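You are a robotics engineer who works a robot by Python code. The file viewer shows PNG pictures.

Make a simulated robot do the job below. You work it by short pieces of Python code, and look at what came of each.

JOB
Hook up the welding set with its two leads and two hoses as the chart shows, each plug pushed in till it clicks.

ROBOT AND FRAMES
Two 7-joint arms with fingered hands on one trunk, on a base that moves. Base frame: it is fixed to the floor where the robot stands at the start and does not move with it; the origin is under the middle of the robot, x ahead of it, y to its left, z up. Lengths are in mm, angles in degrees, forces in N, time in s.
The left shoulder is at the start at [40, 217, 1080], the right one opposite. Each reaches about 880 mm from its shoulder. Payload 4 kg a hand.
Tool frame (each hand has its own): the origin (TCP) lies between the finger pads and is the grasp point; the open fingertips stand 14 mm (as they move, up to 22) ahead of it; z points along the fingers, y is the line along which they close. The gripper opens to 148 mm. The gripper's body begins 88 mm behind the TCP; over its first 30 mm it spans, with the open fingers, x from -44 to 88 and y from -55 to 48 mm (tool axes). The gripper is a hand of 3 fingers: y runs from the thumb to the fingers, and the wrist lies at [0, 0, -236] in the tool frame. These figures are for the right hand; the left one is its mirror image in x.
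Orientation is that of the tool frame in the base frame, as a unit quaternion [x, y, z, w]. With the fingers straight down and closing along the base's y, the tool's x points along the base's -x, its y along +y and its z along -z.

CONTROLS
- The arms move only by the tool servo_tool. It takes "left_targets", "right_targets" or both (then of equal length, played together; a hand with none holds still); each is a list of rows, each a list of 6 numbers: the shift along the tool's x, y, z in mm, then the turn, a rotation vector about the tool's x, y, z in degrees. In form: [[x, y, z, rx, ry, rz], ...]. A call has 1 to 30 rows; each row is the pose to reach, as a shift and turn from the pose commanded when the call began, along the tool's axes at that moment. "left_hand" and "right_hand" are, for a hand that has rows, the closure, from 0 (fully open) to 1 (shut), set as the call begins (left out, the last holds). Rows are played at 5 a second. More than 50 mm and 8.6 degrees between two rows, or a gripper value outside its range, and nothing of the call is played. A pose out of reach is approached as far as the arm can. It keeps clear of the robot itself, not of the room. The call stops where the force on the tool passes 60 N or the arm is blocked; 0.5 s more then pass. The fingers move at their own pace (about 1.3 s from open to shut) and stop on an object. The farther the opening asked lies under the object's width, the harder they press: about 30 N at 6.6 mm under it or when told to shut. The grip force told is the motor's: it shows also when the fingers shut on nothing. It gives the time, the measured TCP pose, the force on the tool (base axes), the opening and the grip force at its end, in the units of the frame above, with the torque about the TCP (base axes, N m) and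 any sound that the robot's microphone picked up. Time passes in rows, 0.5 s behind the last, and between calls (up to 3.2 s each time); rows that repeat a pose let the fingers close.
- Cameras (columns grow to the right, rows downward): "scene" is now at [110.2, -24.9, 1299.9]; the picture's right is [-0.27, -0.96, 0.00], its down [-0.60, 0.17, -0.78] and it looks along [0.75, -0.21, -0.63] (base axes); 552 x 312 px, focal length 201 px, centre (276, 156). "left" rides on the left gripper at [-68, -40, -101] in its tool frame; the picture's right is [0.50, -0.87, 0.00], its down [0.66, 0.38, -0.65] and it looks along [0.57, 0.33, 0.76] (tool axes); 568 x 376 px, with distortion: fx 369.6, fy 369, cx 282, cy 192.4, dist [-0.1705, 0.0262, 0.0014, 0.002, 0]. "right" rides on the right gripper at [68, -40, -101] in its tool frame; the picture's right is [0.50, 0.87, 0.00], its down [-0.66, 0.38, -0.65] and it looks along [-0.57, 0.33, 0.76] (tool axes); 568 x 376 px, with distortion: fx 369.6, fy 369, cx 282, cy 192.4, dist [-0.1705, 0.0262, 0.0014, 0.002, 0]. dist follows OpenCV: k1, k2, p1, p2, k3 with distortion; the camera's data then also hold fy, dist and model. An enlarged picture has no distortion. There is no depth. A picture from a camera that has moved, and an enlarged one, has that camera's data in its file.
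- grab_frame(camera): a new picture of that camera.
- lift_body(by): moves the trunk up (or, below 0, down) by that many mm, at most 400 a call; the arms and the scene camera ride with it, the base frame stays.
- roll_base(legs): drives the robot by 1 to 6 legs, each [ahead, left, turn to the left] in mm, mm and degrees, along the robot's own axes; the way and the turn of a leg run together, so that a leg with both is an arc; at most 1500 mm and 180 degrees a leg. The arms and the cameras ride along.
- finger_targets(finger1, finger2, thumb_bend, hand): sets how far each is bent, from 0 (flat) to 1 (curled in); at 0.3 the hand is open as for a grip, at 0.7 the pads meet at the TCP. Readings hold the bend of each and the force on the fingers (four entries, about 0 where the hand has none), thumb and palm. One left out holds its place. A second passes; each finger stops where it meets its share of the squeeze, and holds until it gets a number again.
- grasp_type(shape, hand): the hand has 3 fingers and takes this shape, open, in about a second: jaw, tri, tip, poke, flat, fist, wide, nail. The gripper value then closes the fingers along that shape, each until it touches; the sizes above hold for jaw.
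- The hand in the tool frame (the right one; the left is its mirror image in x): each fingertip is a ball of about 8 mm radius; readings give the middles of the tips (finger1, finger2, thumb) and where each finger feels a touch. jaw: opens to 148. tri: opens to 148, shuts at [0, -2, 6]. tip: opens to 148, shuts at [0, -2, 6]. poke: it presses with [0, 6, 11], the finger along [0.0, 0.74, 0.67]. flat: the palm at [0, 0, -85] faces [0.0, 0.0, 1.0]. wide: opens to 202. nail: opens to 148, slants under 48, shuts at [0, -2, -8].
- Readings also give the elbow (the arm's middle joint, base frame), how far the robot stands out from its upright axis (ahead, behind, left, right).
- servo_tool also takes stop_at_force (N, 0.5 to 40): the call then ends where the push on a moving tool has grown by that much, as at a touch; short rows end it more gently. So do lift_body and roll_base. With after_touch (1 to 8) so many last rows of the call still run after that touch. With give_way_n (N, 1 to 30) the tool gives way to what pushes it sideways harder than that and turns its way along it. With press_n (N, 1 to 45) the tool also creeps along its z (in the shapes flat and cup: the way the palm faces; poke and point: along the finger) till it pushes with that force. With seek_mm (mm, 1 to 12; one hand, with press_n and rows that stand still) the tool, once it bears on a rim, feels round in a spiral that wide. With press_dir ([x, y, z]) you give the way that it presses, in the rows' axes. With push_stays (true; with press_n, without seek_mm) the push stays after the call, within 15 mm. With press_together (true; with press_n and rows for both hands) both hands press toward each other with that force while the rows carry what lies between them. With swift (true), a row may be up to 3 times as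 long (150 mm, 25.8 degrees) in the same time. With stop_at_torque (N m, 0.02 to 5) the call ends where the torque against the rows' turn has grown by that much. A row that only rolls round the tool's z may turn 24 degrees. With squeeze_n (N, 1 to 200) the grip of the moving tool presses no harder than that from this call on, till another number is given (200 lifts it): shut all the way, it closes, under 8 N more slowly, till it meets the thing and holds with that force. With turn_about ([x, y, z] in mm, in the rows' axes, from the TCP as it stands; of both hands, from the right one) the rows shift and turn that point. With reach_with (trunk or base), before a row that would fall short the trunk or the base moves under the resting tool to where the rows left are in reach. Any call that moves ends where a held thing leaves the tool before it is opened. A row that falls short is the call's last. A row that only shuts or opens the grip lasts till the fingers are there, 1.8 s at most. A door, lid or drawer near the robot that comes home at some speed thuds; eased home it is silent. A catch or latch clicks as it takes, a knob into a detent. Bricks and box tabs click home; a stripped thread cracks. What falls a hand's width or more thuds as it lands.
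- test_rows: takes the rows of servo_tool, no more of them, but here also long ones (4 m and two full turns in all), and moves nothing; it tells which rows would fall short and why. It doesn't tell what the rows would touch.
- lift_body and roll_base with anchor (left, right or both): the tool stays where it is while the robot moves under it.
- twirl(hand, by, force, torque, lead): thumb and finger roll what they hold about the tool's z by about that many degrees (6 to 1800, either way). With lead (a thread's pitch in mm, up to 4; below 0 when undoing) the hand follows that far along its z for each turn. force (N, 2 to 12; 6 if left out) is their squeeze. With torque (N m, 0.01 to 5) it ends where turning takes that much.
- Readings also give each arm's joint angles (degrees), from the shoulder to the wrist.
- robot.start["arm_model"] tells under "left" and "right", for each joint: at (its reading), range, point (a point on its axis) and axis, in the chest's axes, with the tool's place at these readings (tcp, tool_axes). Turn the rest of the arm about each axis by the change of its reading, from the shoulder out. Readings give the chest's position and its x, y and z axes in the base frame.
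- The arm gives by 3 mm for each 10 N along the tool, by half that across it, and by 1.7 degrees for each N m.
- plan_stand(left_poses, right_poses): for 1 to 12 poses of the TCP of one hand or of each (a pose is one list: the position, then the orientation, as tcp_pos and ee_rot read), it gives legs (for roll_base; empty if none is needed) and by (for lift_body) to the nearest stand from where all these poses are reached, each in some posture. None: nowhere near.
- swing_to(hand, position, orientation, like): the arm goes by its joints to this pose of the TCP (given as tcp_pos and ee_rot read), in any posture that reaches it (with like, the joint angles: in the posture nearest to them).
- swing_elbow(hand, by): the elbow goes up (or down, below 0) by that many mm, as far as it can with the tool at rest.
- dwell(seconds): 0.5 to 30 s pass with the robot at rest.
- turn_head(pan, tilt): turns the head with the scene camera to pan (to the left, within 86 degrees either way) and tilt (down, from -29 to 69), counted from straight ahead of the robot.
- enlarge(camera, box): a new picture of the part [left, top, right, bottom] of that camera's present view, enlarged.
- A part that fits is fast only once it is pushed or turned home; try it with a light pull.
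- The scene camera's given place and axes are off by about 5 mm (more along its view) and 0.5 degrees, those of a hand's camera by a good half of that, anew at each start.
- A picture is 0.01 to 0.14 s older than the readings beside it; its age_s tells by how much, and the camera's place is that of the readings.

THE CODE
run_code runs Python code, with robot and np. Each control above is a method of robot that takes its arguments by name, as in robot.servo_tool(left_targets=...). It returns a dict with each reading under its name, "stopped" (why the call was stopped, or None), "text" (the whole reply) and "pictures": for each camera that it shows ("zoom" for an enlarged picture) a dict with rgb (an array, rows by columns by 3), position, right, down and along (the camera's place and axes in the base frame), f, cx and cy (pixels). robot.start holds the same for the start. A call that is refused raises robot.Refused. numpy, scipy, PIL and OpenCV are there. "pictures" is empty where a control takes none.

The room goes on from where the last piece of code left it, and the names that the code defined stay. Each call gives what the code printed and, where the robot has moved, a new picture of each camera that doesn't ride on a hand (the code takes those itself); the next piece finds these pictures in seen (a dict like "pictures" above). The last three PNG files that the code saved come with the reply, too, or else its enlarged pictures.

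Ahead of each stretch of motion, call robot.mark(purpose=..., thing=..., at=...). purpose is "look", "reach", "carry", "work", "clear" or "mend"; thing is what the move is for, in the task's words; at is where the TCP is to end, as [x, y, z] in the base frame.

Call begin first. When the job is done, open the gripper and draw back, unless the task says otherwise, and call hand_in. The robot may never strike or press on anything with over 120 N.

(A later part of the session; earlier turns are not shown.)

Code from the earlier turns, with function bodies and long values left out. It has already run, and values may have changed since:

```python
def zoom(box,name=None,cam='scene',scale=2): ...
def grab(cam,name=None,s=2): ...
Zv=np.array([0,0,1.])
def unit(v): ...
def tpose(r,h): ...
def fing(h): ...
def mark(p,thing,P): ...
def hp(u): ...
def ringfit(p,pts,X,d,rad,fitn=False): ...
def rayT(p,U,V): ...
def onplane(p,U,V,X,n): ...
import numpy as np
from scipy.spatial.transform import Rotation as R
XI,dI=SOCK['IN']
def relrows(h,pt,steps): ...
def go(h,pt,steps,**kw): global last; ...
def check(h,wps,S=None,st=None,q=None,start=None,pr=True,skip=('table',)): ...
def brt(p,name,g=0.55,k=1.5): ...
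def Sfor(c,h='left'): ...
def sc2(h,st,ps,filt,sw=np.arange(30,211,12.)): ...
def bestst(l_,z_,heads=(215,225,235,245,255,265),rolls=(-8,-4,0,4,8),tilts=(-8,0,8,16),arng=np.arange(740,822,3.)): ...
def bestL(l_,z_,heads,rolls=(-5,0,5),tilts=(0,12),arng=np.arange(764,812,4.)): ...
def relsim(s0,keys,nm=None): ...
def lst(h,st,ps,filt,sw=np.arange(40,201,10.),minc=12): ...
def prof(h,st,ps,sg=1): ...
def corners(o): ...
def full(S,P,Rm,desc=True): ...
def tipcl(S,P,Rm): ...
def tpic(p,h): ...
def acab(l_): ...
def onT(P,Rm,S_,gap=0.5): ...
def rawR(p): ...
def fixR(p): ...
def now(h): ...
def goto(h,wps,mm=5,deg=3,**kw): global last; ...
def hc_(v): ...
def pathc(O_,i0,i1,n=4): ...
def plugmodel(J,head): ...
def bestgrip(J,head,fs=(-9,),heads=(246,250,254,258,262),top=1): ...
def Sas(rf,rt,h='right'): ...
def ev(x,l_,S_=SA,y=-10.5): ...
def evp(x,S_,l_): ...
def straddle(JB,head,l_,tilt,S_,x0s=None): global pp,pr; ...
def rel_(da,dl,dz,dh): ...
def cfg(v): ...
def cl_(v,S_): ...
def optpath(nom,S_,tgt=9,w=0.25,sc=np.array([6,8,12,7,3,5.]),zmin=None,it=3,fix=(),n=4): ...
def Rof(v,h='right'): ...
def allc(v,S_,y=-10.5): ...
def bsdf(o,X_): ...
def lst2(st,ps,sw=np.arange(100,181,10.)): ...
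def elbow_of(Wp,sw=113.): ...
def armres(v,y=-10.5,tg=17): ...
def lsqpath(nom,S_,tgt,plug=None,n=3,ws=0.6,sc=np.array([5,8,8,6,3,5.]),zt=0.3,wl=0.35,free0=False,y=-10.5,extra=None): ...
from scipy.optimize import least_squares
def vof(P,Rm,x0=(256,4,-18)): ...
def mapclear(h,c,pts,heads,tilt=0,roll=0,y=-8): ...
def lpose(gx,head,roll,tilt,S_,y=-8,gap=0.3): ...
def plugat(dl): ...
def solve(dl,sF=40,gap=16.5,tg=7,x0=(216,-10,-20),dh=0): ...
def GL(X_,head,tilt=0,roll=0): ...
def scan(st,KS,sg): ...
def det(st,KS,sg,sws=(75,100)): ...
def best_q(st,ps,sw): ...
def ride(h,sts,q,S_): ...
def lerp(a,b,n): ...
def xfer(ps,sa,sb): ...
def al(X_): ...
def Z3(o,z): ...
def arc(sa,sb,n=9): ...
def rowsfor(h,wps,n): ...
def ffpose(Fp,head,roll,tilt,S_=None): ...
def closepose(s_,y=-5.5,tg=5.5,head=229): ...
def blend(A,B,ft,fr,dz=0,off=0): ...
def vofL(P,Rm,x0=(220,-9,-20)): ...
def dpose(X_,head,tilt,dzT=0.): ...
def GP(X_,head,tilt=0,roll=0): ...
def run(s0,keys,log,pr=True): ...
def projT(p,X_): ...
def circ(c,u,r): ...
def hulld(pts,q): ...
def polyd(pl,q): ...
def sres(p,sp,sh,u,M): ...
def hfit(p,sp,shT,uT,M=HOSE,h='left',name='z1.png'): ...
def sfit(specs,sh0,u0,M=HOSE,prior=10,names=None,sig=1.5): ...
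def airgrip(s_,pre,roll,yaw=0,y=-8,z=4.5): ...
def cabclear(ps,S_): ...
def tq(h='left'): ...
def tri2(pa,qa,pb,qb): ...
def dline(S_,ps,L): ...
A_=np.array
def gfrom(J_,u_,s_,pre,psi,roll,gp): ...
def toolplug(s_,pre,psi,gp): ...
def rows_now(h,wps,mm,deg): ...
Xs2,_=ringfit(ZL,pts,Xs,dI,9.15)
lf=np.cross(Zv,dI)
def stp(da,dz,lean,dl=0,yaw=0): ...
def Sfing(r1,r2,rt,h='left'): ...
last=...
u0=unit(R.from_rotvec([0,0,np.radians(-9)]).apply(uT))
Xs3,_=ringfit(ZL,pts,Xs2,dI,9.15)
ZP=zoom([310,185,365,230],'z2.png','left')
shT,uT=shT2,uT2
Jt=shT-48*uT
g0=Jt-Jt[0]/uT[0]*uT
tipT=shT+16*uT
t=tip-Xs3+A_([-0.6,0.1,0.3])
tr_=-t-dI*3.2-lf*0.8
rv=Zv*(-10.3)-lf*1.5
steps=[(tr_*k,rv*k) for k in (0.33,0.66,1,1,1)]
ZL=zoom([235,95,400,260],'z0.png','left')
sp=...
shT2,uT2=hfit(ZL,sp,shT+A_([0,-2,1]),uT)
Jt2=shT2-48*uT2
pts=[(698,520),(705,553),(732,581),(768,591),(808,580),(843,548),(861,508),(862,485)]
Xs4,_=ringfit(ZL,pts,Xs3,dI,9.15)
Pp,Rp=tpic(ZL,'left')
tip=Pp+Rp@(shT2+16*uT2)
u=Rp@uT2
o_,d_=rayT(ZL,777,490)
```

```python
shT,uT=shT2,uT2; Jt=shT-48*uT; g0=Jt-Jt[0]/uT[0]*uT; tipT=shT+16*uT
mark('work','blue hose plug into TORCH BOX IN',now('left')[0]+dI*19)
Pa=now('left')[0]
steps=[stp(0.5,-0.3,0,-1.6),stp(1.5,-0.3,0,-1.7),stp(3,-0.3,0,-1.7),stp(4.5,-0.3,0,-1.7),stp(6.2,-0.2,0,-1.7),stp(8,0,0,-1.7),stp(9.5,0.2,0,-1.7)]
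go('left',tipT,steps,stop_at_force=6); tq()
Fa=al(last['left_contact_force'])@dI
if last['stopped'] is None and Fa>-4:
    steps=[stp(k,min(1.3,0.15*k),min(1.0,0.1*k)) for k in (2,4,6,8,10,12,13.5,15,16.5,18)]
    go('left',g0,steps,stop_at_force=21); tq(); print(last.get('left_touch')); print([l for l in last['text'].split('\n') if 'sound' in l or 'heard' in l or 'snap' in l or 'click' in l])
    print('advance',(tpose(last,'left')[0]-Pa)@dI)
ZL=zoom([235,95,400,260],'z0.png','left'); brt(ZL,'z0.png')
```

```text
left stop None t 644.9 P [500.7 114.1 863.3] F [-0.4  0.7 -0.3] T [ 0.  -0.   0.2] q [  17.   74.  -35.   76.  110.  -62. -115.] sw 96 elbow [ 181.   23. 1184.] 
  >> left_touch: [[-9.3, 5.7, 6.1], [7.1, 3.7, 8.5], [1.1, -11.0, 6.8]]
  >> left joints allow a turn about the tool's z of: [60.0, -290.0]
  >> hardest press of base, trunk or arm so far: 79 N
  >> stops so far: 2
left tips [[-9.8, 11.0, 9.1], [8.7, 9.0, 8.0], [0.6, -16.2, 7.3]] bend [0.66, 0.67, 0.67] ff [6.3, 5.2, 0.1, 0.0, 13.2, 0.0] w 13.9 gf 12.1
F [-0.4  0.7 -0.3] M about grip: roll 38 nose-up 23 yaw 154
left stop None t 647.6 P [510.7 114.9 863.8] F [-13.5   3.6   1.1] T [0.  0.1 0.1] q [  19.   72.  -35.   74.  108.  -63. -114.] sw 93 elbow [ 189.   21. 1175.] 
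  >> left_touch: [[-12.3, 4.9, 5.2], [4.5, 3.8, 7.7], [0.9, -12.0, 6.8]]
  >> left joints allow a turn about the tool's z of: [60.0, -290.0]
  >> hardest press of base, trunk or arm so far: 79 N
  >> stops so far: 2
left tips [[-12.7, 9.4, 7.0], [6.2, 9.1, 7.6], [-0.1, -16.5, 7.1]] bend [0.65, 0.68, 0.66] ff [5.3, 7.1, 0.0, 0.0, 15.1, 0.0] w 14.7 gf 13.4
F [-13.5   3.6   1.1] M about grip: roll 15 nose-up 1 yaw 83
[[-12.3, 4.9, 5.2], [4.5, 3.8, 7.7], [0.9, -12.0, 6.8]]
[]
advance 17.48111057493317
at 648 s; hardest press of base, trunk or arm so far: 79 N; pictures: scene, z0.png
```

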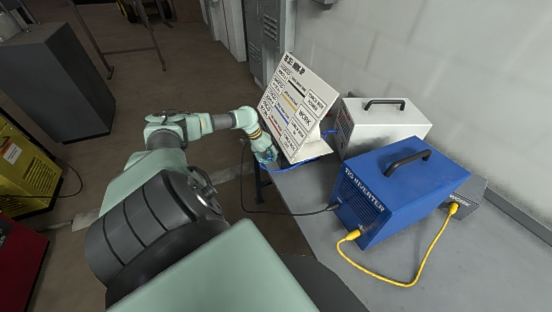

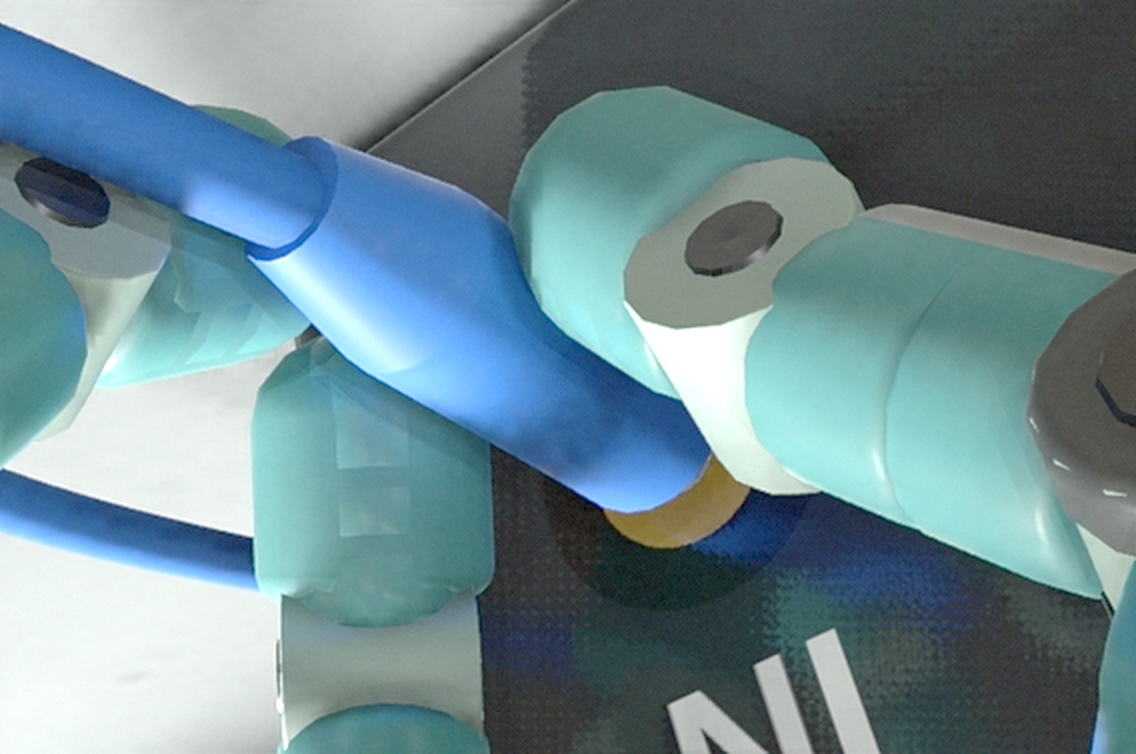

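```python
steps=[stp(k,0.05*k,0.12*k,min(2.3,0.6*k)) for k in (2,4,6,8,10,12,14)]
go('left',g0,steps,stop_at_force=11,squeeze_n=34); tq(); print(last.get('left_touch')); print(last['text'].split('\n')[-4:])
print('advance',(tpose(last,'left')[0]-Pa)@dI)
ZL=zoom([235,95,400,260],'z0.png','left'); brt(ZL,'z0.png')
```

```text
left stop stopped in row 6 (left hand): the force on the tool changed by as much as was asked; the commanded pose now lies on the row's line, as far along as the tool got t 649.3 P [513.2 113.9 864.1] F [-10.7  -3.3   2.8] T [-0.   0.   0.2] q [  19.   72.  -34.   73.  110.  -63. -116.] sw 93 elbow [ 191.   19. 1175.] 
  >> left_touch: [[-13.4, -0.1, 5.4], [1.7, -0.2, 6.7], [0.4, -15.6, 7.1]]
  >> left joints allow a turn about the tool's z of: [60.0, -290.0]
  >> hardest press of base, trunk or arm so far: 79 N
  >> stops so far: 2
  >> stopped in row 6 (left hand): the force on the tool changed by as much as was asked; the commanded pose now lies on the row's line, as far along as the tool got
left tips [[-14.1, 4.9, 6.6], [2.9, 4.0, 7.7], [-0.2, -19.6, 7.6]] bend [0.66, 0.7, 0.66] ff [12.1, 12.5, 0.1, 0.0, 17.9, 0.1] w 12.2 gf 21.7
F [-10.7  -3.3   2.8] M about grip: roll 11 nose-up 17 yaw 158
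[[-13.4, -0.1, 5.4], [1.7, -0.2, 6.7], [0.4, -15.6, 7.1]]
['head pan, tilt: [52.0, 45.1]', 'hardest press of base, trunk or arm so far: 79 N', 'stops so far: 2', "stopped in row 6 (left hand): the force on the tool changed by as much as was asked; the commanded pose now lies on the row's line, as far along as the tool got"]
advance 19.96656459360265
at 649 s; hardest press of base, trunk or arm so far: 79 N; pictures: scene, z0.png
```

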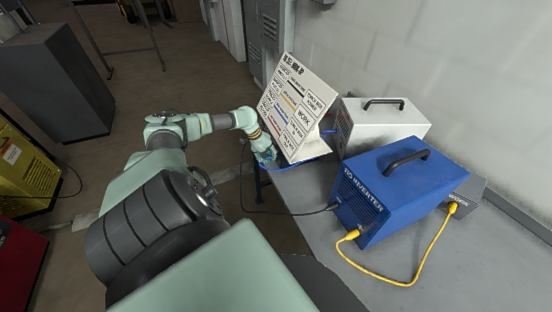

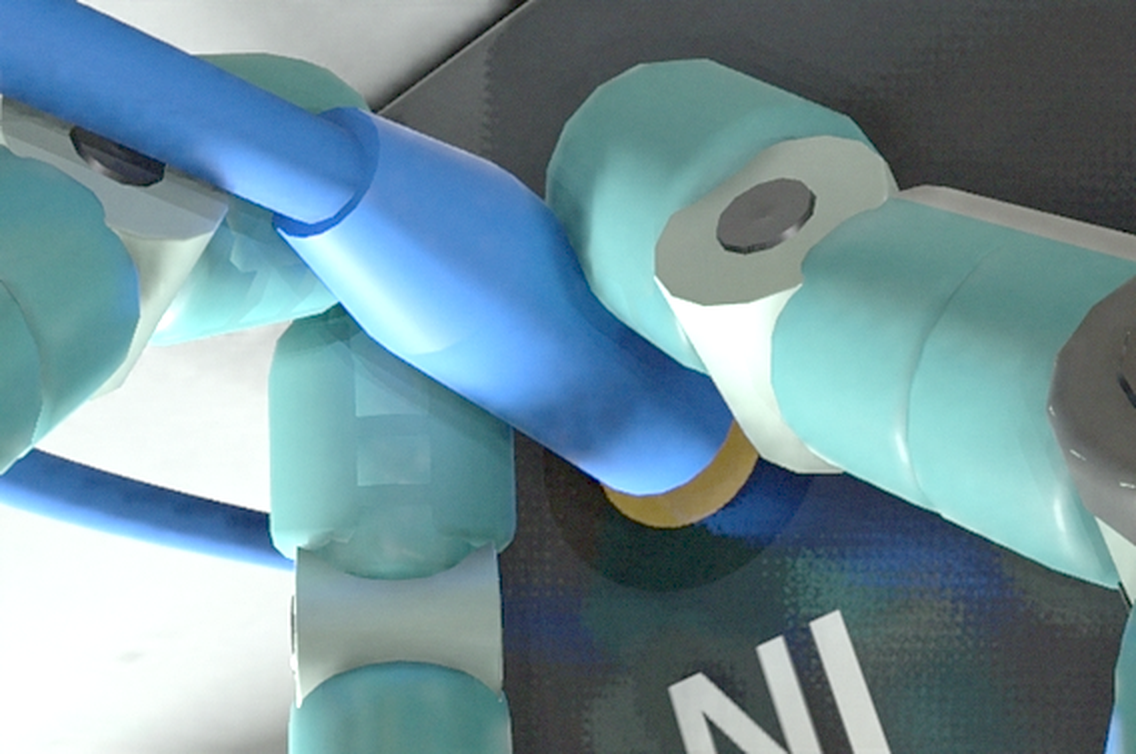

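```python
sp=dict(body=[(275,228),(325,285),(378,343),(450,387),(530,437),(612,489),(642,496),(678,489),(712,462),(730,428),(492,164),(425,137),(360,110)],
        rear=[(377,132),(371,178),(340,220),(300,237)],ring=[(410,353),(445,350)])
shT2,uT2=hfit(ZL,sp,shT+A_([-4,0,1]),uT)
Jt2=shT2-48*uT2; print(Jt2-Jt2[0]/uT2[0]*uT2, -Jt2[0]/uT2[0])
pts=[(603,488),(620,512),(645,525),(672,528),(705,518),(738,492),(756,460)]
Pp,Rp=tpic(ZL,'left')
def ringa(p,pts,X0,d_,rad):
    e1=np.cross(Zv,d_)
    s=least_squares(lambda v:[np.linalg.norm(onplane(p,*q,X0,d_)-(X0+v[0]*e1+v[1]*Zv))-rad for q in pts],[0,0]); return X0+s.x[0]*e1+s.x[1]*Zv, np.sqrt(np.mean(s.fun**2))
Xs5,e=ringa(ZL,pts,Xs3,dI,9.15); print(Xs5,e)
sh=Pp+Rp@shT2; u=Rp@uT2; print('sh-X',sh-Xs5,hp(u))
print(last['text'][:420])
```

```text
res px [1, 1, 0, -1, -1, 0, 0, 1, 0, -2, 0, 0, 0, 1, 0, 0, 0, 1, 2] sd [0.5, 0.3, 0.3, 0.2, 0.3]
sh [543.4 114.4 861.3] (353.5, 2.7) | tool sh [25.1 -9.6 13.4] J [-19.4  -2.3  -2.8] yaw 9.3 prelean 19.8
[ 0.  -5.5  4.3] 20.925552799914307
[547.7 113.5 861.7] 0.050636121976531216
sh-X [-4.3  0.8 -0.4] (353.5, 2.7)
time_s: 649.3
left_tcp_pos: [522.4, -58.5, 864.1]
left_ee_rot: [0.937, -0.288, 0.188, 0.057]
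left_contact_force: [-11.2, 0.3, 2.8]
left_torque: [0.0, 0.03, 0.19]
left_grip_width: 12.2
left_grip_force: 21.7
left_shape: fingers
left_bend: [0.66, 0.7, 0.66]
left_finger forces: [12.1, 12.5, 0.1, 0.0, 17.9, 0.1]
left_fingertips: [[-14.1, 4.9, 6.6], [2.9, 4.0, 7.7], [-0.2, -19.6, 7.6]]
left_touch: [[-13.4, -0.1, 5.4], [1.7
at 649 s; hardest press of base, trunk or arm so far: 79 N; pictures: z1.png
```

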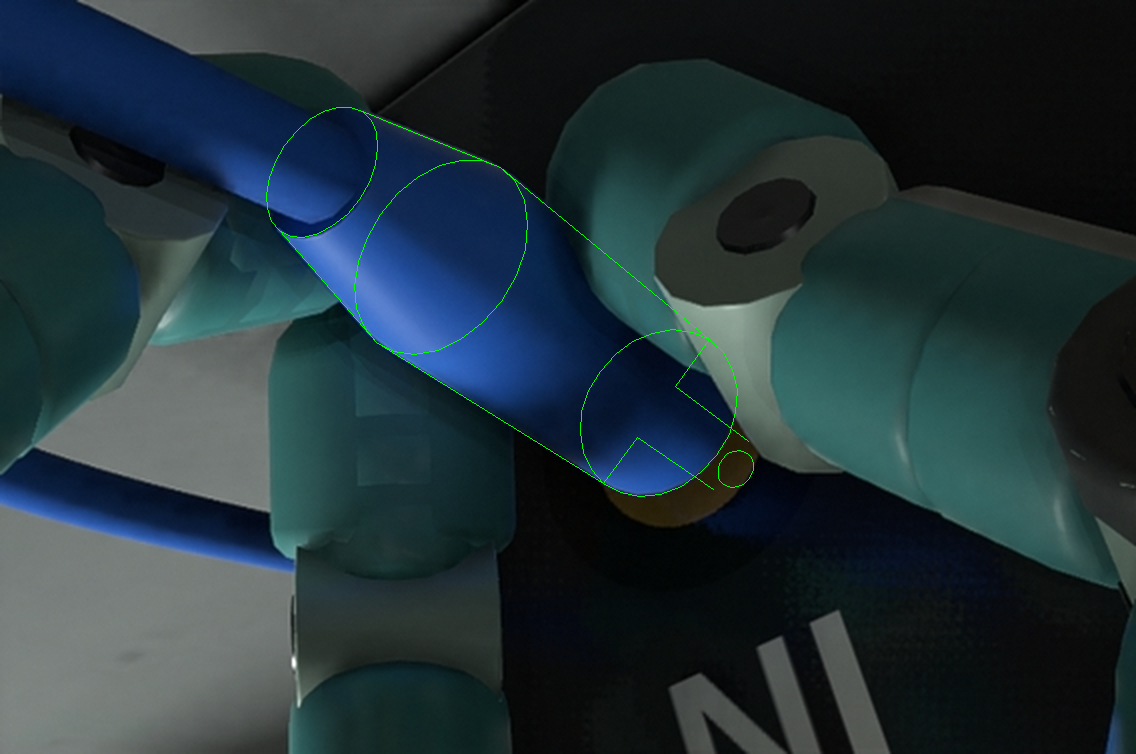

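```python
shT,uT=shT2,uT2; Jt=shT-48*uT; g0=Jt-Jt[0]/uT[0]*uT
steps=[stp(0.5,1.0,0.3,-1.5),stp(2,1.6,0.6,-2.2)]+[stp(k,1.7,0.6+0.08*(k-2),-2.2) for k in (4,6,8,10,12,14,15.5)]
go('left',g0,steps,stop_at_force=15); tq(); print(last.get('left_touch')); print(last['text'].split('\n')[-4:])
print('advance',(tpose(last,'left')[0]-Pa)@dI)
ZL=zoom([235,95,400,260],'z0.png','left'); brt(ZL,'z0.png')
```

```text
left stop stopped in row 9 (left hand): the force on the tool changed by as much as was asked; the commanded pose now lies on the row's line, as far along as the tool got t 651.5 P [514.1 111.  863. ] F [-10.8  -0.6   2.7] T [-0.  -0.   0.2] q [  17.   72.  -34.   74.  109.  -61. -116.] sw 94 elbow [ 187.   23. 1173.] 
  >> left_touch: [[-13.6, -1.7, 4.6], [2.5, 0.1, 5.7], [0.9, -16.1, 7.4]]
  >> left joints allow a turn about the tool's z of: [60.0, -290.0]
  >> hardest press of base, trunk or arm so far: 79 N
  >> stops so far: 2
  >> stopped in row 9 (left hand): the force on the tool changed by as much as was asked; the commanded pose now lies on the row's line, as far along as the tool got
left tips [[-13.4, 3.2, 7.1], [2.9, 4.0, 7.7], [-0.2, -19.6, 7.6]] bend [0.66, 0.71, 0.66] ff [11.6, 11.9, 0.1, 0.0, 18.6, 0.1] w 12.2 gf 20.6
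F [-10.8  -0.6   2.7] M about grip: roll -1 nose-up 48 yaw 170
[[-13.6, -1.7, 4.6], [2.5, 0.1, 5.7], [0.9, -16.1, 7.4]]
['head pan, tilt: [52.0, 45.1]', 'hardest press of base, trunk or arm so far: 79 N', 'stops so far: 2', "stopped in row 9 (left hand): the force on the tool changed by as much as was asked; the commanded pose now lies on the row's line, as far along as the tool got"]
advance 21.015081849657786
at 652 s; hardest press of base, trunk or arm so far: 79 N; pictures: scene, z0.png
```

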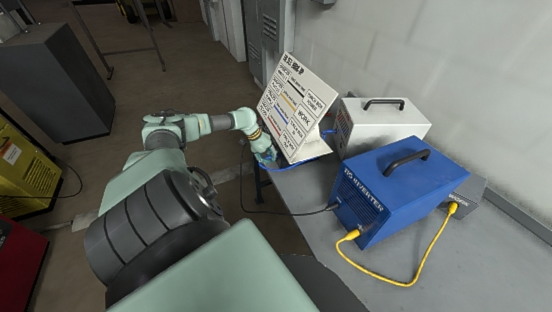

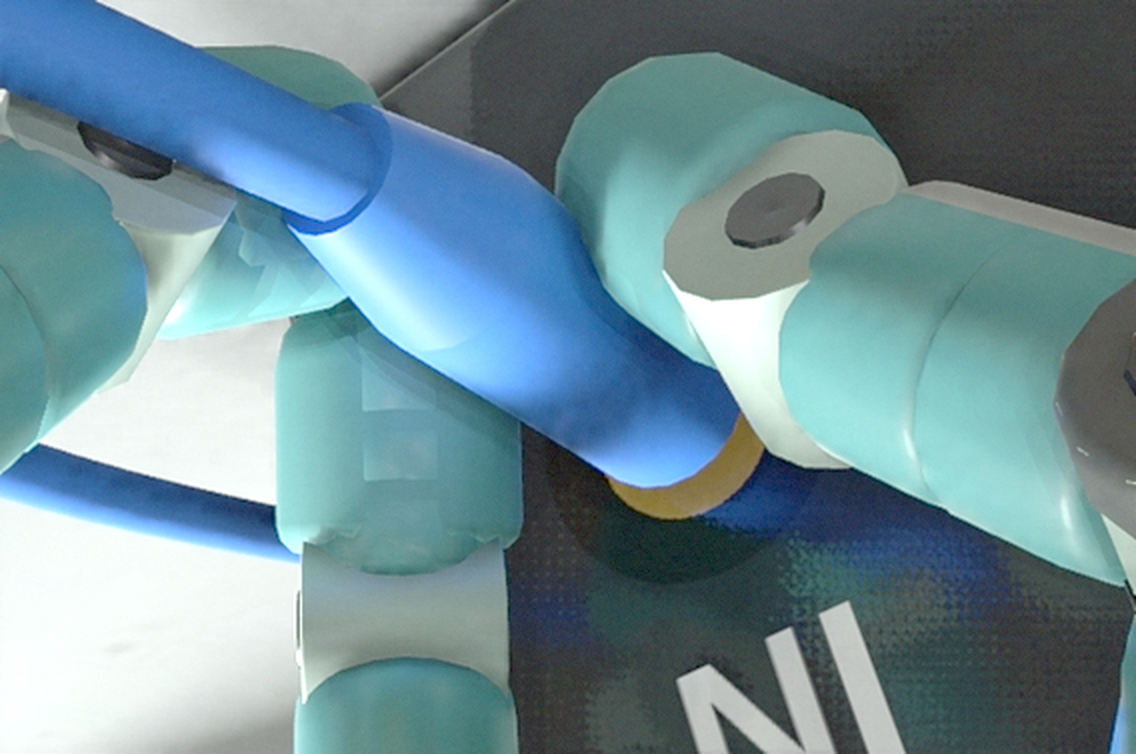

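```python
sp=dict(body=[(287,224),(337,281),(389,339),(460,382),(540,430),(620,481),(650,488),(686,481),(720,454),(739,419),(506,159),(438,132),(372,105)],
        rear=[(390,128),(384,174),(353,216),(312,234)],ring=[(421,349),(456,346)])
shT2,uT2=hfit(ZL,sp,shT,uT)
Jt2=shT2-48*uT2; print(Jt2-Jt2[0]/uT2[0]*uT2, -Jt2[0]/uT2[0])
pts=[(609,478),(626,503),(651,516),(678,519),(711,509),(744,483),(763,450)]
Pp,Rp=tpic(ZL,'left'); print(Pp, hp(Rp[:,0]))
Xs5,e=ringa(ZL,pts,Xs3,dI,9.15); print(Xs5,e)
sh=Pp+Rp@shT2; u=Rp@uT2; print('sh-X',sh-Xs5,hp(u))
print(last['text'][:200]); print(al(last['left_torque'])*1000)
zoom([248,135,285,170],'z2.png'); pl=grab('left'); brt(pl,'z3.png')
```

```text
res px [1, 0, 0, -1, -2, 0, 0, 1, 0, -1, 0, 0, 0, 1, 0, 1, 0, 1, 2] sd [0.5, 0.3, 0.2, 0.2, 0.3]
sh [543.2 114.3 861.6] (353.9, 2.7) | tool sh [ 24.7 -10.5  13.6] J [-19.6  -3.4  -3.4] yaw 9.2 prelean 20.7
[ 0.  -6.5  4.1] 21.220188933040248
[513.3 111.2 864. ] (345.1, 23.7)
[547.7 113.3 861.8] 0.07622793117461059
sh-X [-4.5  1.  -0.2] (353.9, 2.7)
time_s: 651.5
left_tcp_pos: [522.3, -61.6, 863.0]
left_ee_rot: [0.937, -0.284, 0.197, 0.055]
left_contact_force: [-10.4, 2.9, 2.7]
left_torque: [-0.01, -0.01, 0.22]
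left_grip_width: 12.2
left_grip_for
[ -6.2 -12.7 220. ]
at 652 s; hardest press of base, trunk or arm so far: 79 N; pictures: z1.png, z2.png, z3.png
```

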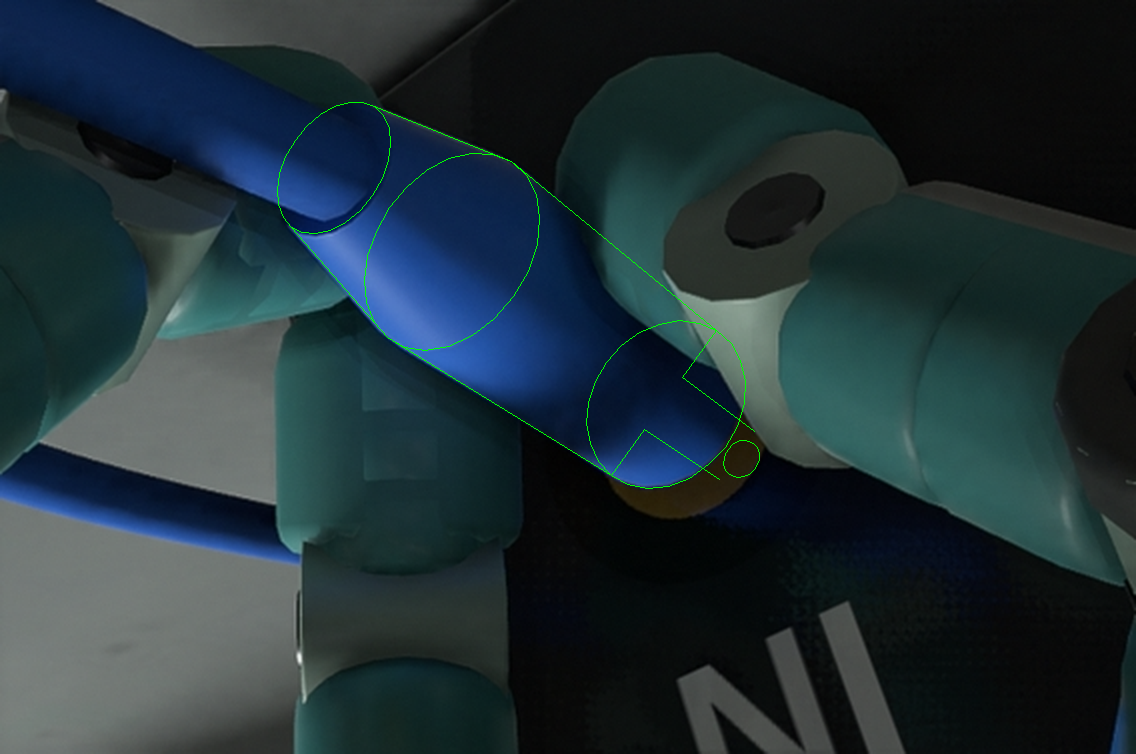

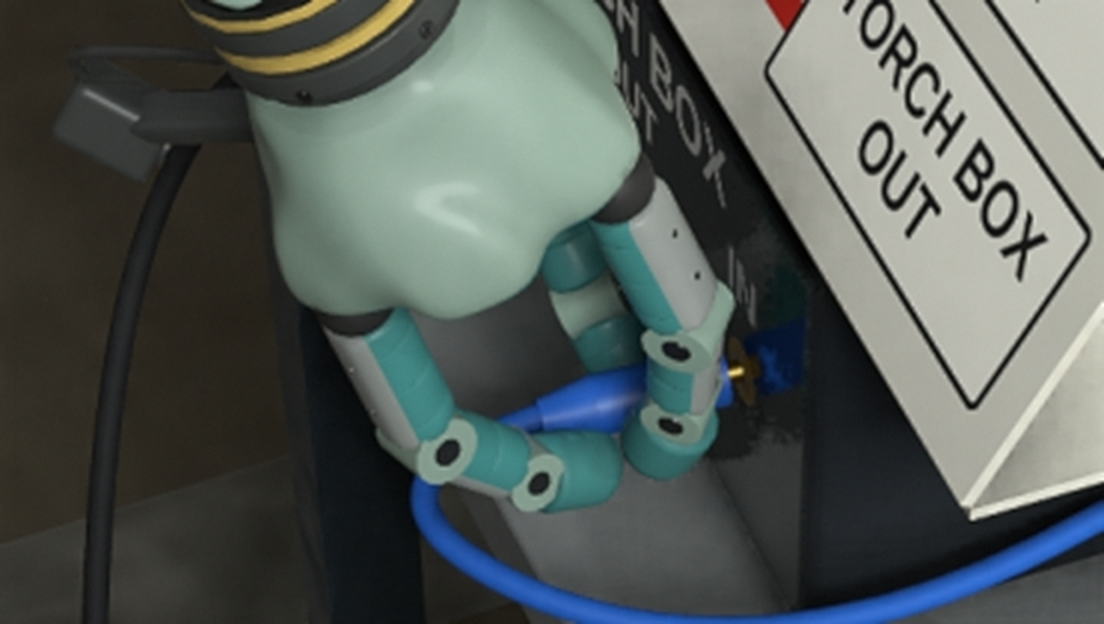

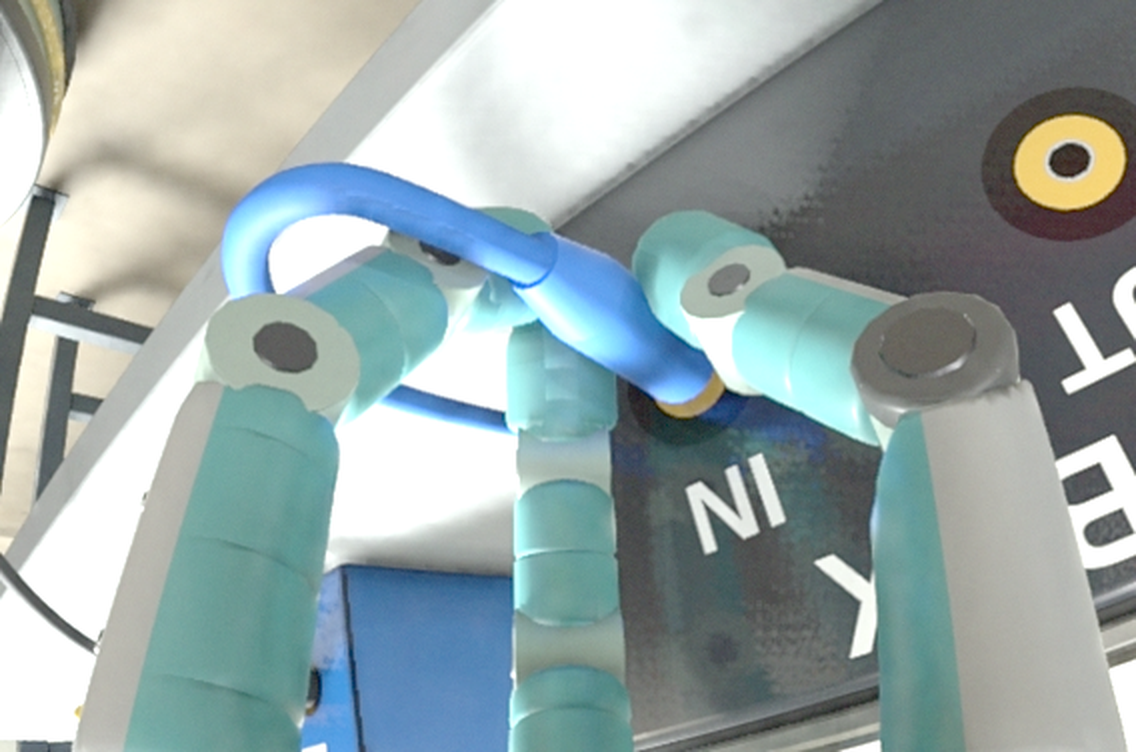

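```python
shT,uT=shT2,uT2; Jt=shT-48*uT; g0=Jt-Jt[0]/uT[0]*uT
def sock(h='left',dS=None,gap=0,hose=(0.8,-0.2,-0.3,15,105),bias=2.4):
    dS=dI if dS is None else dS; l_=np.cross(Zv,dS)
    T_=al(last[h+'_torque'])*1000; F_=al(last.get(h+'_mean force',last[h+'_contact_force'])); P_,R_=tpose(last,h)
    b=np.array([0,0,bias]); g_=R_@(g0-b); m_=R_@(shT+gap*uT-b)
    Fh=hose[0]*dS+hose[1]*l_+hose[2]*Zv; Mh=-hose[3]*l_+hose[4]*Zv+np.cross(g_,Fh)
    Fs=F_-Fh; Ms=T_-Mh-np.cross(m_,Fs)
    print('socket on plug: axial %.1f left %.1f up %.1f | about mouth: nose-up %.0f yaw %.0f'%(Fs@dS,Fs@l_,Fs[2],-Ms@l_,Ms[2]))
sock(gap=4.5)
steps=[stp(-1.5,1.2,0,-1.2),stp(-2.5,2.3,0,-2.3),stp(-2.5,3.0,0,-3.0)]+[stp(-2.5,3.0,0,-3.0)]*3
go('left',g0,steps); sock(gap=4.5); print(last.get('left_touch'))
ZL=zoom([235,95,400,260],'z0.png','left'); brt(ZL,'z0.png')
```

```text
socket on plug: axial -11.5 left -0.9 up 3.0 | about mouth: nose-up -101 yaw 101
left stop None t 652.8 P [513.3 110.7 865.1] F [-3.4  1.5 -1.4] T [-0.   0.   0.2] q [  16.   73.  -34.   76.  109.  -60. -115.] sw 95 elbow [ 179.   23. 1182.] 
  >> left_mean force: [-3.16, 2.21, -1.23]
  >> left_touch: [[-11.8, -2.2, 4.8], [3.2, -1.7, 7.7], [0.5, -16.6, 7.5]]
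  >> right_mean force: [-0.02, 0.16, -0.1]
  >> left joints allow a turn about the tool's z of: [60.0, -290.0]
  >> hardest press of base, trunk or arm so far: 79 N
  >> stops so far: 2
left tips [[-13.2, 1.8, 7.4], [3.9, 3.2, 6.9], [0.3, -22.3, 9.0]] bend [0.67, 0.71, 0.65] ff [11.0, 10.5, 0.1, 0.1, 18.9, 0.0] w 12.1 gf 20.1
socket on plug: axial -4.6 left 1.1 up -0.9 | about mouth: nose-up 6 yaw 14
[[-11.8, -2.2, 4.8], [3.2, -1.7, 7.7], [0.5, -16.6, 7.5]]
at 653 s; hardest press of base, trunk or arm so far: 79 N; pictures: scene, z0.png
```

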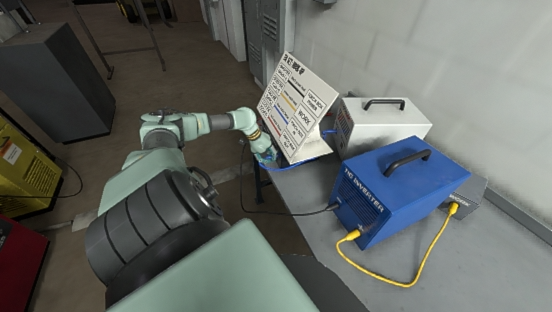

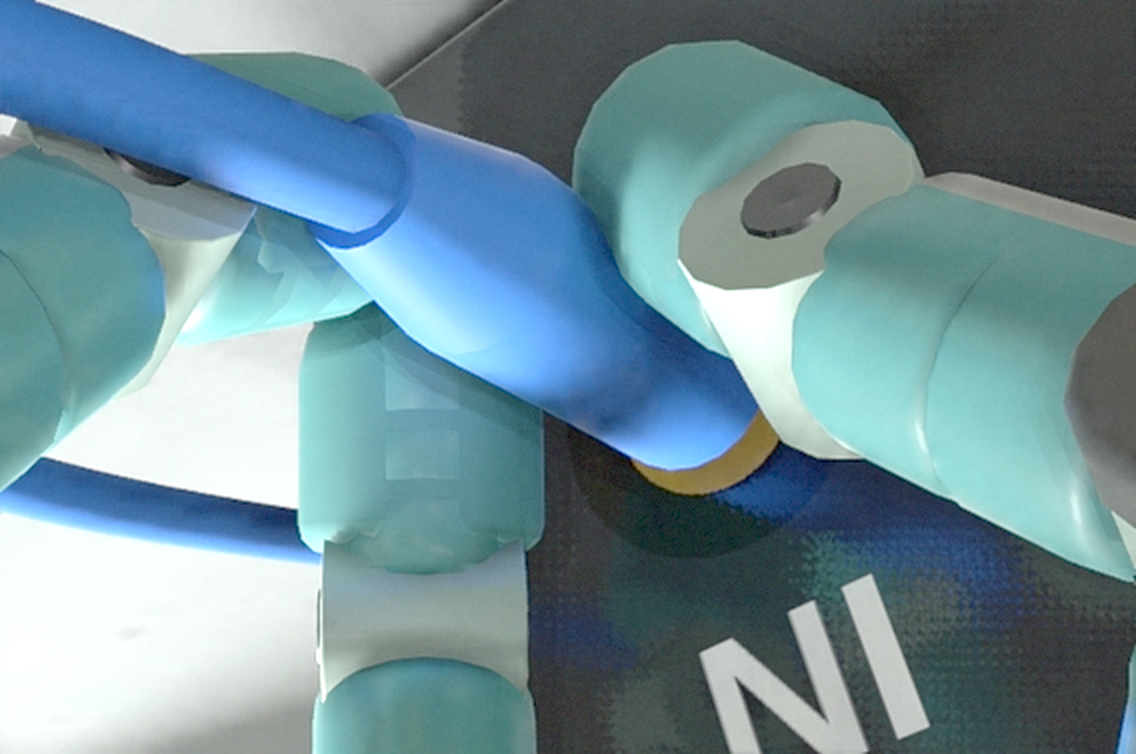

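```python
steps=[stp(k,0.06*k,0.05*k,0) for k in (2,4,6,8,10,12,14,16,17.5)]
go('left',g0,steps,stop_at_force=19); sock(gap=1); print(last.get('left_touch')); print(last['text'].split('\n')[-4:])
print('advance',(tpose(last,'left')[0]-Pa)@dI)
ZL=zoom([235,95,400,260],'z0.png','left'); brt(ZL,'z0.png')
```

```text
left stop stopped in row 9 (left hand): the force on the tool changed by as much as was asked; the commanded pose now lies on the row's line, as far along as the tool got t 655.1 P [514.9 111.  863.6] F [-10.4   0.5   0.5] T [0.  0.1 0.2] q [  17.   72.  -34.   75.  108.  -60. -114.] sw 94 elbow [ 185.   20. 1178.] 
  >> left_touch: [[-12.8, -2.3, 3.8], [1.7, -2.0, 6.4], [0.7, -16.4, 8.3]]
  >> left joints allow a turn about the tool's z of: [60.0, -290.0]
  >> hardest press of base, trunk or arm so far: 79 N
  >> stops so far: 2
  >> stopped in row 9 (left hand): the force on the tool changed by as much as was asked; the commanded pose now lies on the row's line, as far along as the tool got
left tips [[-15.1, 2.6, 7.1], [2.3, 3.0, 6.4], [0.3, -22.3, 9.0]] bend [0.67, 0.71, 0.65] ff [11.5, 11.0, 0.1, 0.0, 19.2, 0.1] w 12.3 gf 20.4
socket on plug: axial -11.2 left 0.2 up 0.8 | about mouth: nose-up -86 yaw 53
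[[-12.8, -2.3, 3.8], [1.7, -2.0, 6.4], [0.7, -16.4, 8.3]]
['head pan, tilt: [52.0, 45.1]', 'hardest press of base, trunk or arm so far: 79 N', 'stops so far: 2', "stopped in row 9 (left hand): the force on the tool changed by as much as was asked; the commanded pose now lies on the row's line, as far along as the tool got"]
advance 21.832516462037848
at 655 s; hardest press of base, trunk or arm so far: 79 N; pictures: scene, z0.png
```

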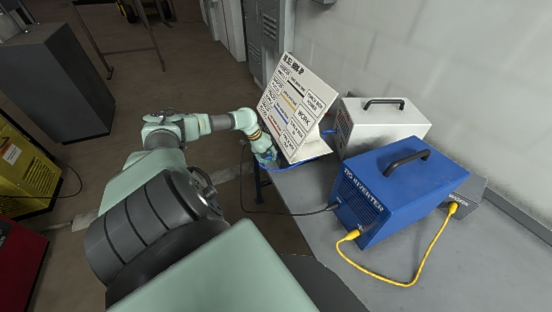

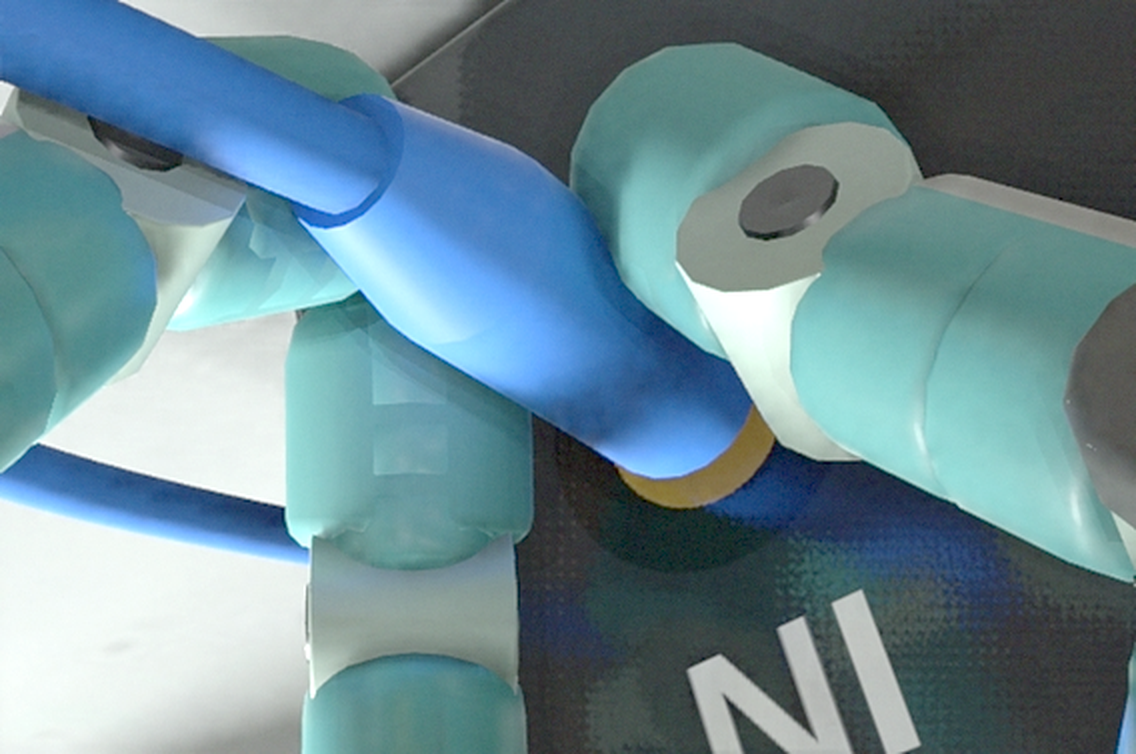

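```python
def sockw(h='left',dS=None,gap=0,hose=(0.8,-0.2,-0.3,15,105),bias=2.4):
    dS=dI if dS is None else dS; l_=np.cross(Zv,dS)
    T_=al(last[h+'_torque'])*1000; F_=al(last.get(h+'_mean force',last[h+'_contact_force'])); P_,R_=tpose(last,h)
    b=np.array([0,0,bias]); g_=R_@(g0-b); m_=R_@(shT+gap*uT-b)
    Fh=hose[0]*dS+hose[1]*l_+hose[2]*Zv; Mh=-hose[3]*l_+hose[4]*Zv+np.cross(g_,Fh)
    Fs=F_-Fh; Ms=T_-Mh-np.cross(m_,Fs)
    return -Fs@dS,Fs@l_,Fs[2],-Ms@l_,Ms[2]
def heard(): return [l for l in last['text'].split('\n') if any(k in l.lower() for k in ('snap','click','sound','heard','thud'))]
def qgo(h,pt,steps,**kw):
    global last
    last=robot.servo_tool(**{h+'_targets':relrows(h,pt,steps)},**kw)
w=sockw(gap=3)
for i in range(6):
    da=4.0; dz=np.clip(0.8-0.010*w[3]+0.15*w[2],-0.5,2.2); dl=np.clip(-0.4-0.008*w[4]+0.15*w[1],-1.6,1.0)
    qgo('left',g0,[stp(da*0.3,dz*0.7,0,dl*0.7),stp(da,dz,0,dl),stp(da,dz,0,dl),stp(da,dz,0,dl)])
    w=sockw(gap=3); print(i,round(dz,1),round(dl,1),np.round(w,1),tpose(last,'left')[0].round(1),last['left_finger forces'],heard(),last['stopped'])
    if heard() or last['stopped'] or w[0]>26.5 or last['left_finger forces'][4]<8: break
ZL=zoom([235,95,400,260],'z0.png','left'); brt(ZL,'z0.png')
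```

```text
0 1.8 -0.8 [ 12.    0.9  -2.4 -14.6  55.7] [514.5 110.8 864.2] [10.9, 10.6, 0.1, 0.0, 19.8, 0.0] [] None
1 0.6 -0.7 [  18.4    1.2   -2.1 -108.6  115.4] [515.2 110.1 864.2] [11.6, 11.2, 0.0, 0.1, 20.5, 0.0] [] None
2 1.6 -1.1 [ 21.9   1.7  -4.5 -23.3 144.9] [518.9 108.5 864.8] [12.0, 11.4, 0.0, 0.0, 21.7, 0.1] [] None
3 0.4 -1.3 [ 21.9   0.   -5.4  17.5 245.3] [523.5 106.3 864.5] [12.7, 11.7, 0.1, 0.0, 20.9, 0.0] [] None
4 -0.2 -1.6 [ 20.7   1.7  -5.1  17.4 200.4] [525.4 105.5 863.9] [11.5, 11.5, 0.0, 0.0, 21.6, 0.1] ['heard: snap'] None
at 660 s; hardest press of base, trunk or arm so far: 79 N; pictures: scene, z0.png
```

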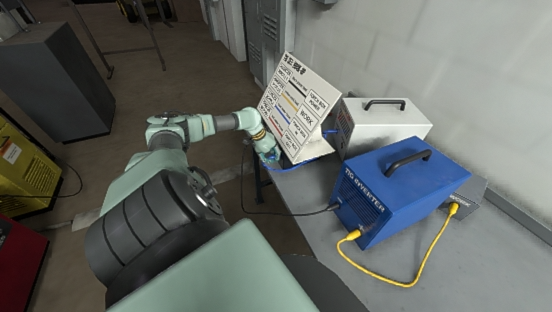

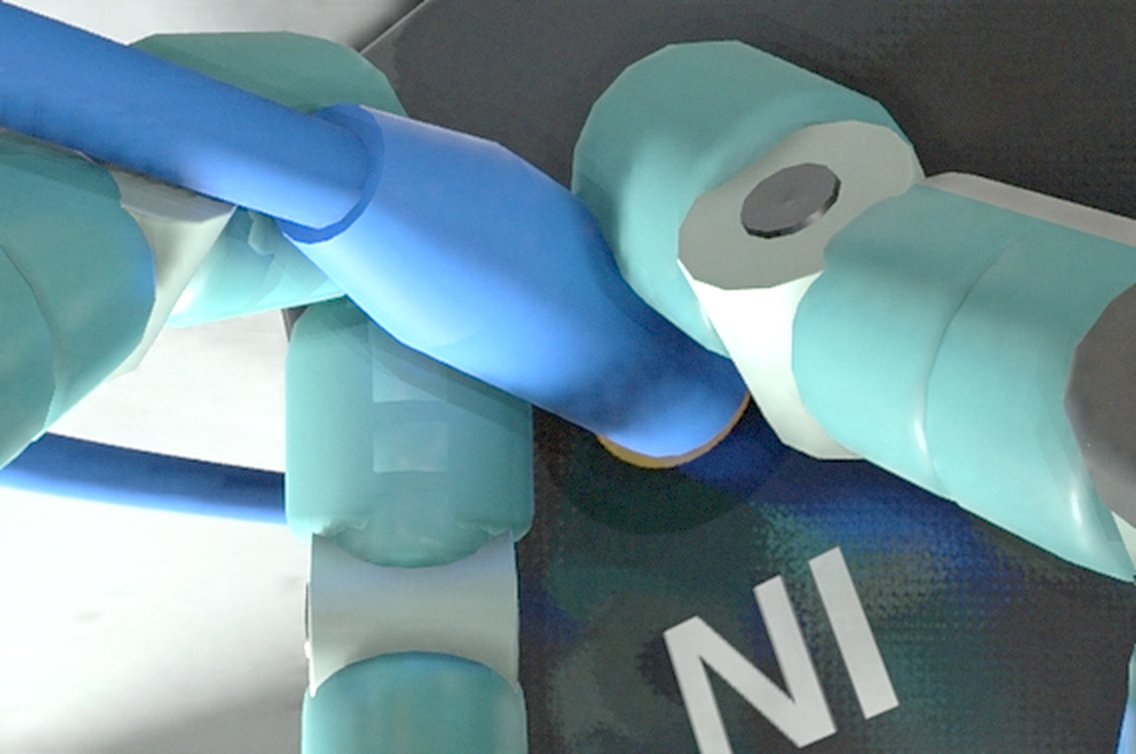

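```python
mark('work','blue hose plug in TORCH BOX IN (light pull)',now('left')[0]-dI*8)
steps=[stp(-14*k,-5.5*k,0,2.6*k) for k in (0.25,0.5,0.75,1,1,1)]
qgo('left',g0,steps); w=sockw(gap=0); print(np.round(w,1),tpose(last,'left')[0].round(1),last['left_finger forces'],heard())
if w[0]>-3:
    da=-(w[0]+4)*0.7; dz=np.clip(0.4*w[2]+0.25*da,-3,2); 
    qgo('left',g0,[stp(da/2,dz/2,0,0),stp(da,dz,0,0),stp(da,dz,0,0),stp(da,dz,0,0)]); w=sockw(gap=0); print(np.round(w,1),tpose(last,'left')[0].round(1),last['left_finger forces'],heard())
ZL=zoom([235,95,400,260],'z0.png','left'); brt(ZL,'z0.png')
```

```text
[ 4.2  0.7 -1.3  7.8 10.6] [524.1 104.6 862.2] [10.2, 9.7, 0.1, 0.1, 15.9, 0.0] []
[ -3.   -1.9  -4.1 102.2   8.2] [521.7 103.9 860.8] [9.0, 7.7, 0.0, 0.0, 13.6, 0.1] []
at 662 s; hardest press of base, trunk or arm so far: 79 N; pictures: scene, z0.png
```

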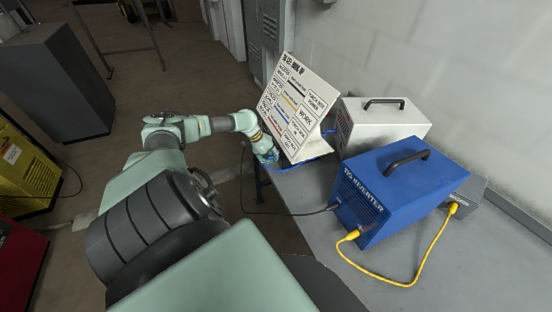

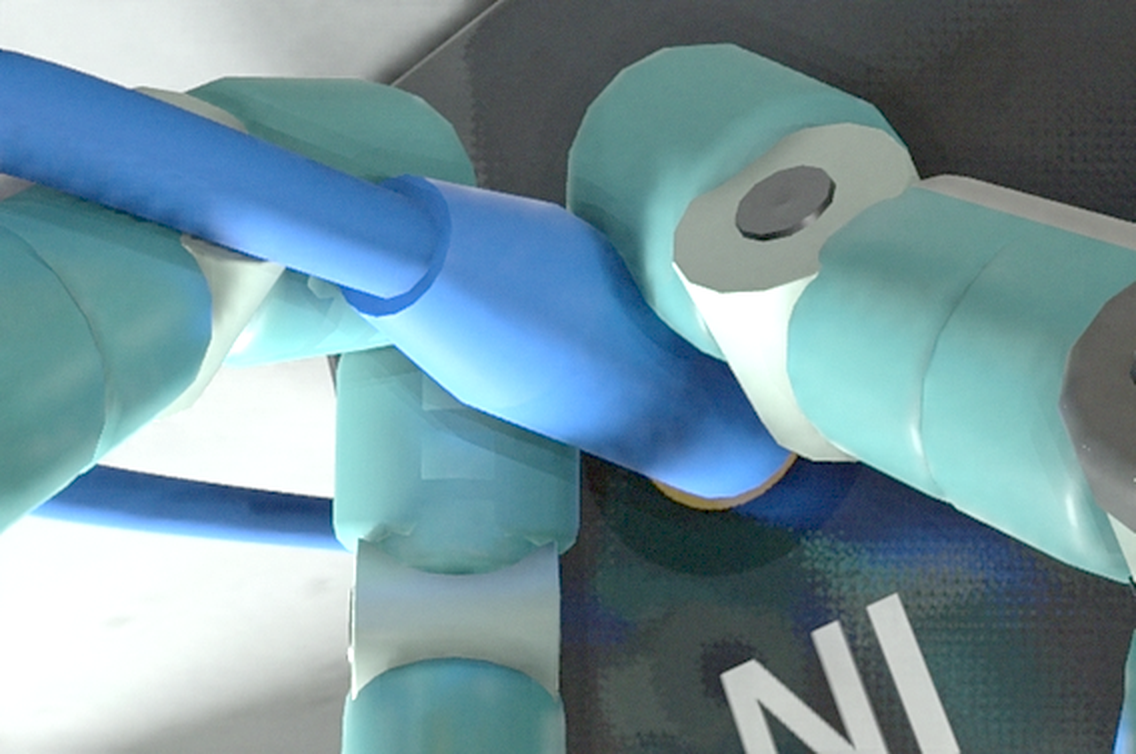

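```python
P0,R0=now('left')
up=(P0-R0[:,2]*75+R0[:,1]*7-dI*8,R0)
wps=[(P0+R0[:,1]*5.5+dI*1.0,R0),(P0+R0[:,1]*8-R0[:,2]*8,R0),(P0+R0[:,1]*8-R0[:,2]*28,R0),up]
o=check('left',wps[1:],S=Sfing(11.8,8.2,36),skip=(),start=wps[1])
mark('clear','blue hose plug in TORCH BOX IN',up[0])
last=robot.finger_targets(thumb_bend=0.54,hand='left'); fing('left')
goto('left',wps,mm=14,deg=5,stop_at_force=8) if False else goto('left',wps,mm=12,deg=5)
pl=grab('left'); brt(pl,'z0.png')
zoom([240,105,360,195],'z2.png')
```

```text
check {'err': 0.3, 'arm': (134.4, 'board', 12, 0), 'hand': (14.1, 'torch', 11, 0), 'marg': 45} [   6.   87.  -32.   88.  119.  -50. -117.] sw 109
left tips [[-11.2, 5.7, 5.6], [7.1, 4.6, 6.4], [0.4, -38.3, 6.8]] bend [0.68, 0.7, 0.54] ff [0.1, 2.6, 0.0, 0.0, 0.0, 0.1] w 30.6 gf 1.5
left stop None t 666.5 P [478.9 107.9 927.3] F [-0.   0.6  0.7] T [ 0. -0. -0.] q [   6.   88.  -32.   88.  119.  -50. -118.] sw 109 elbow [ 148.   32. 1266.] 
  >> left joints allow a turn about the tool's z of: [50.0, -290.0]
  >> hardest press of base, trunk or arm so far: 79 N
  >> stops so far: 2
left tips [[-11.2, 5.7, 5.6], [6.8, 3.7, 5.9], [0.4, -38.3, 6.8]] bend [0.68, 0.7, 0.54] ff [0.1, 0.0, 0.0, 0.0, 0.0, 0.0] w 30.6 gf 0.2
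at 667 s; hardest press of base, trunk or arm so far: 79 N; pictures: scene, z0.png, z2.png
```

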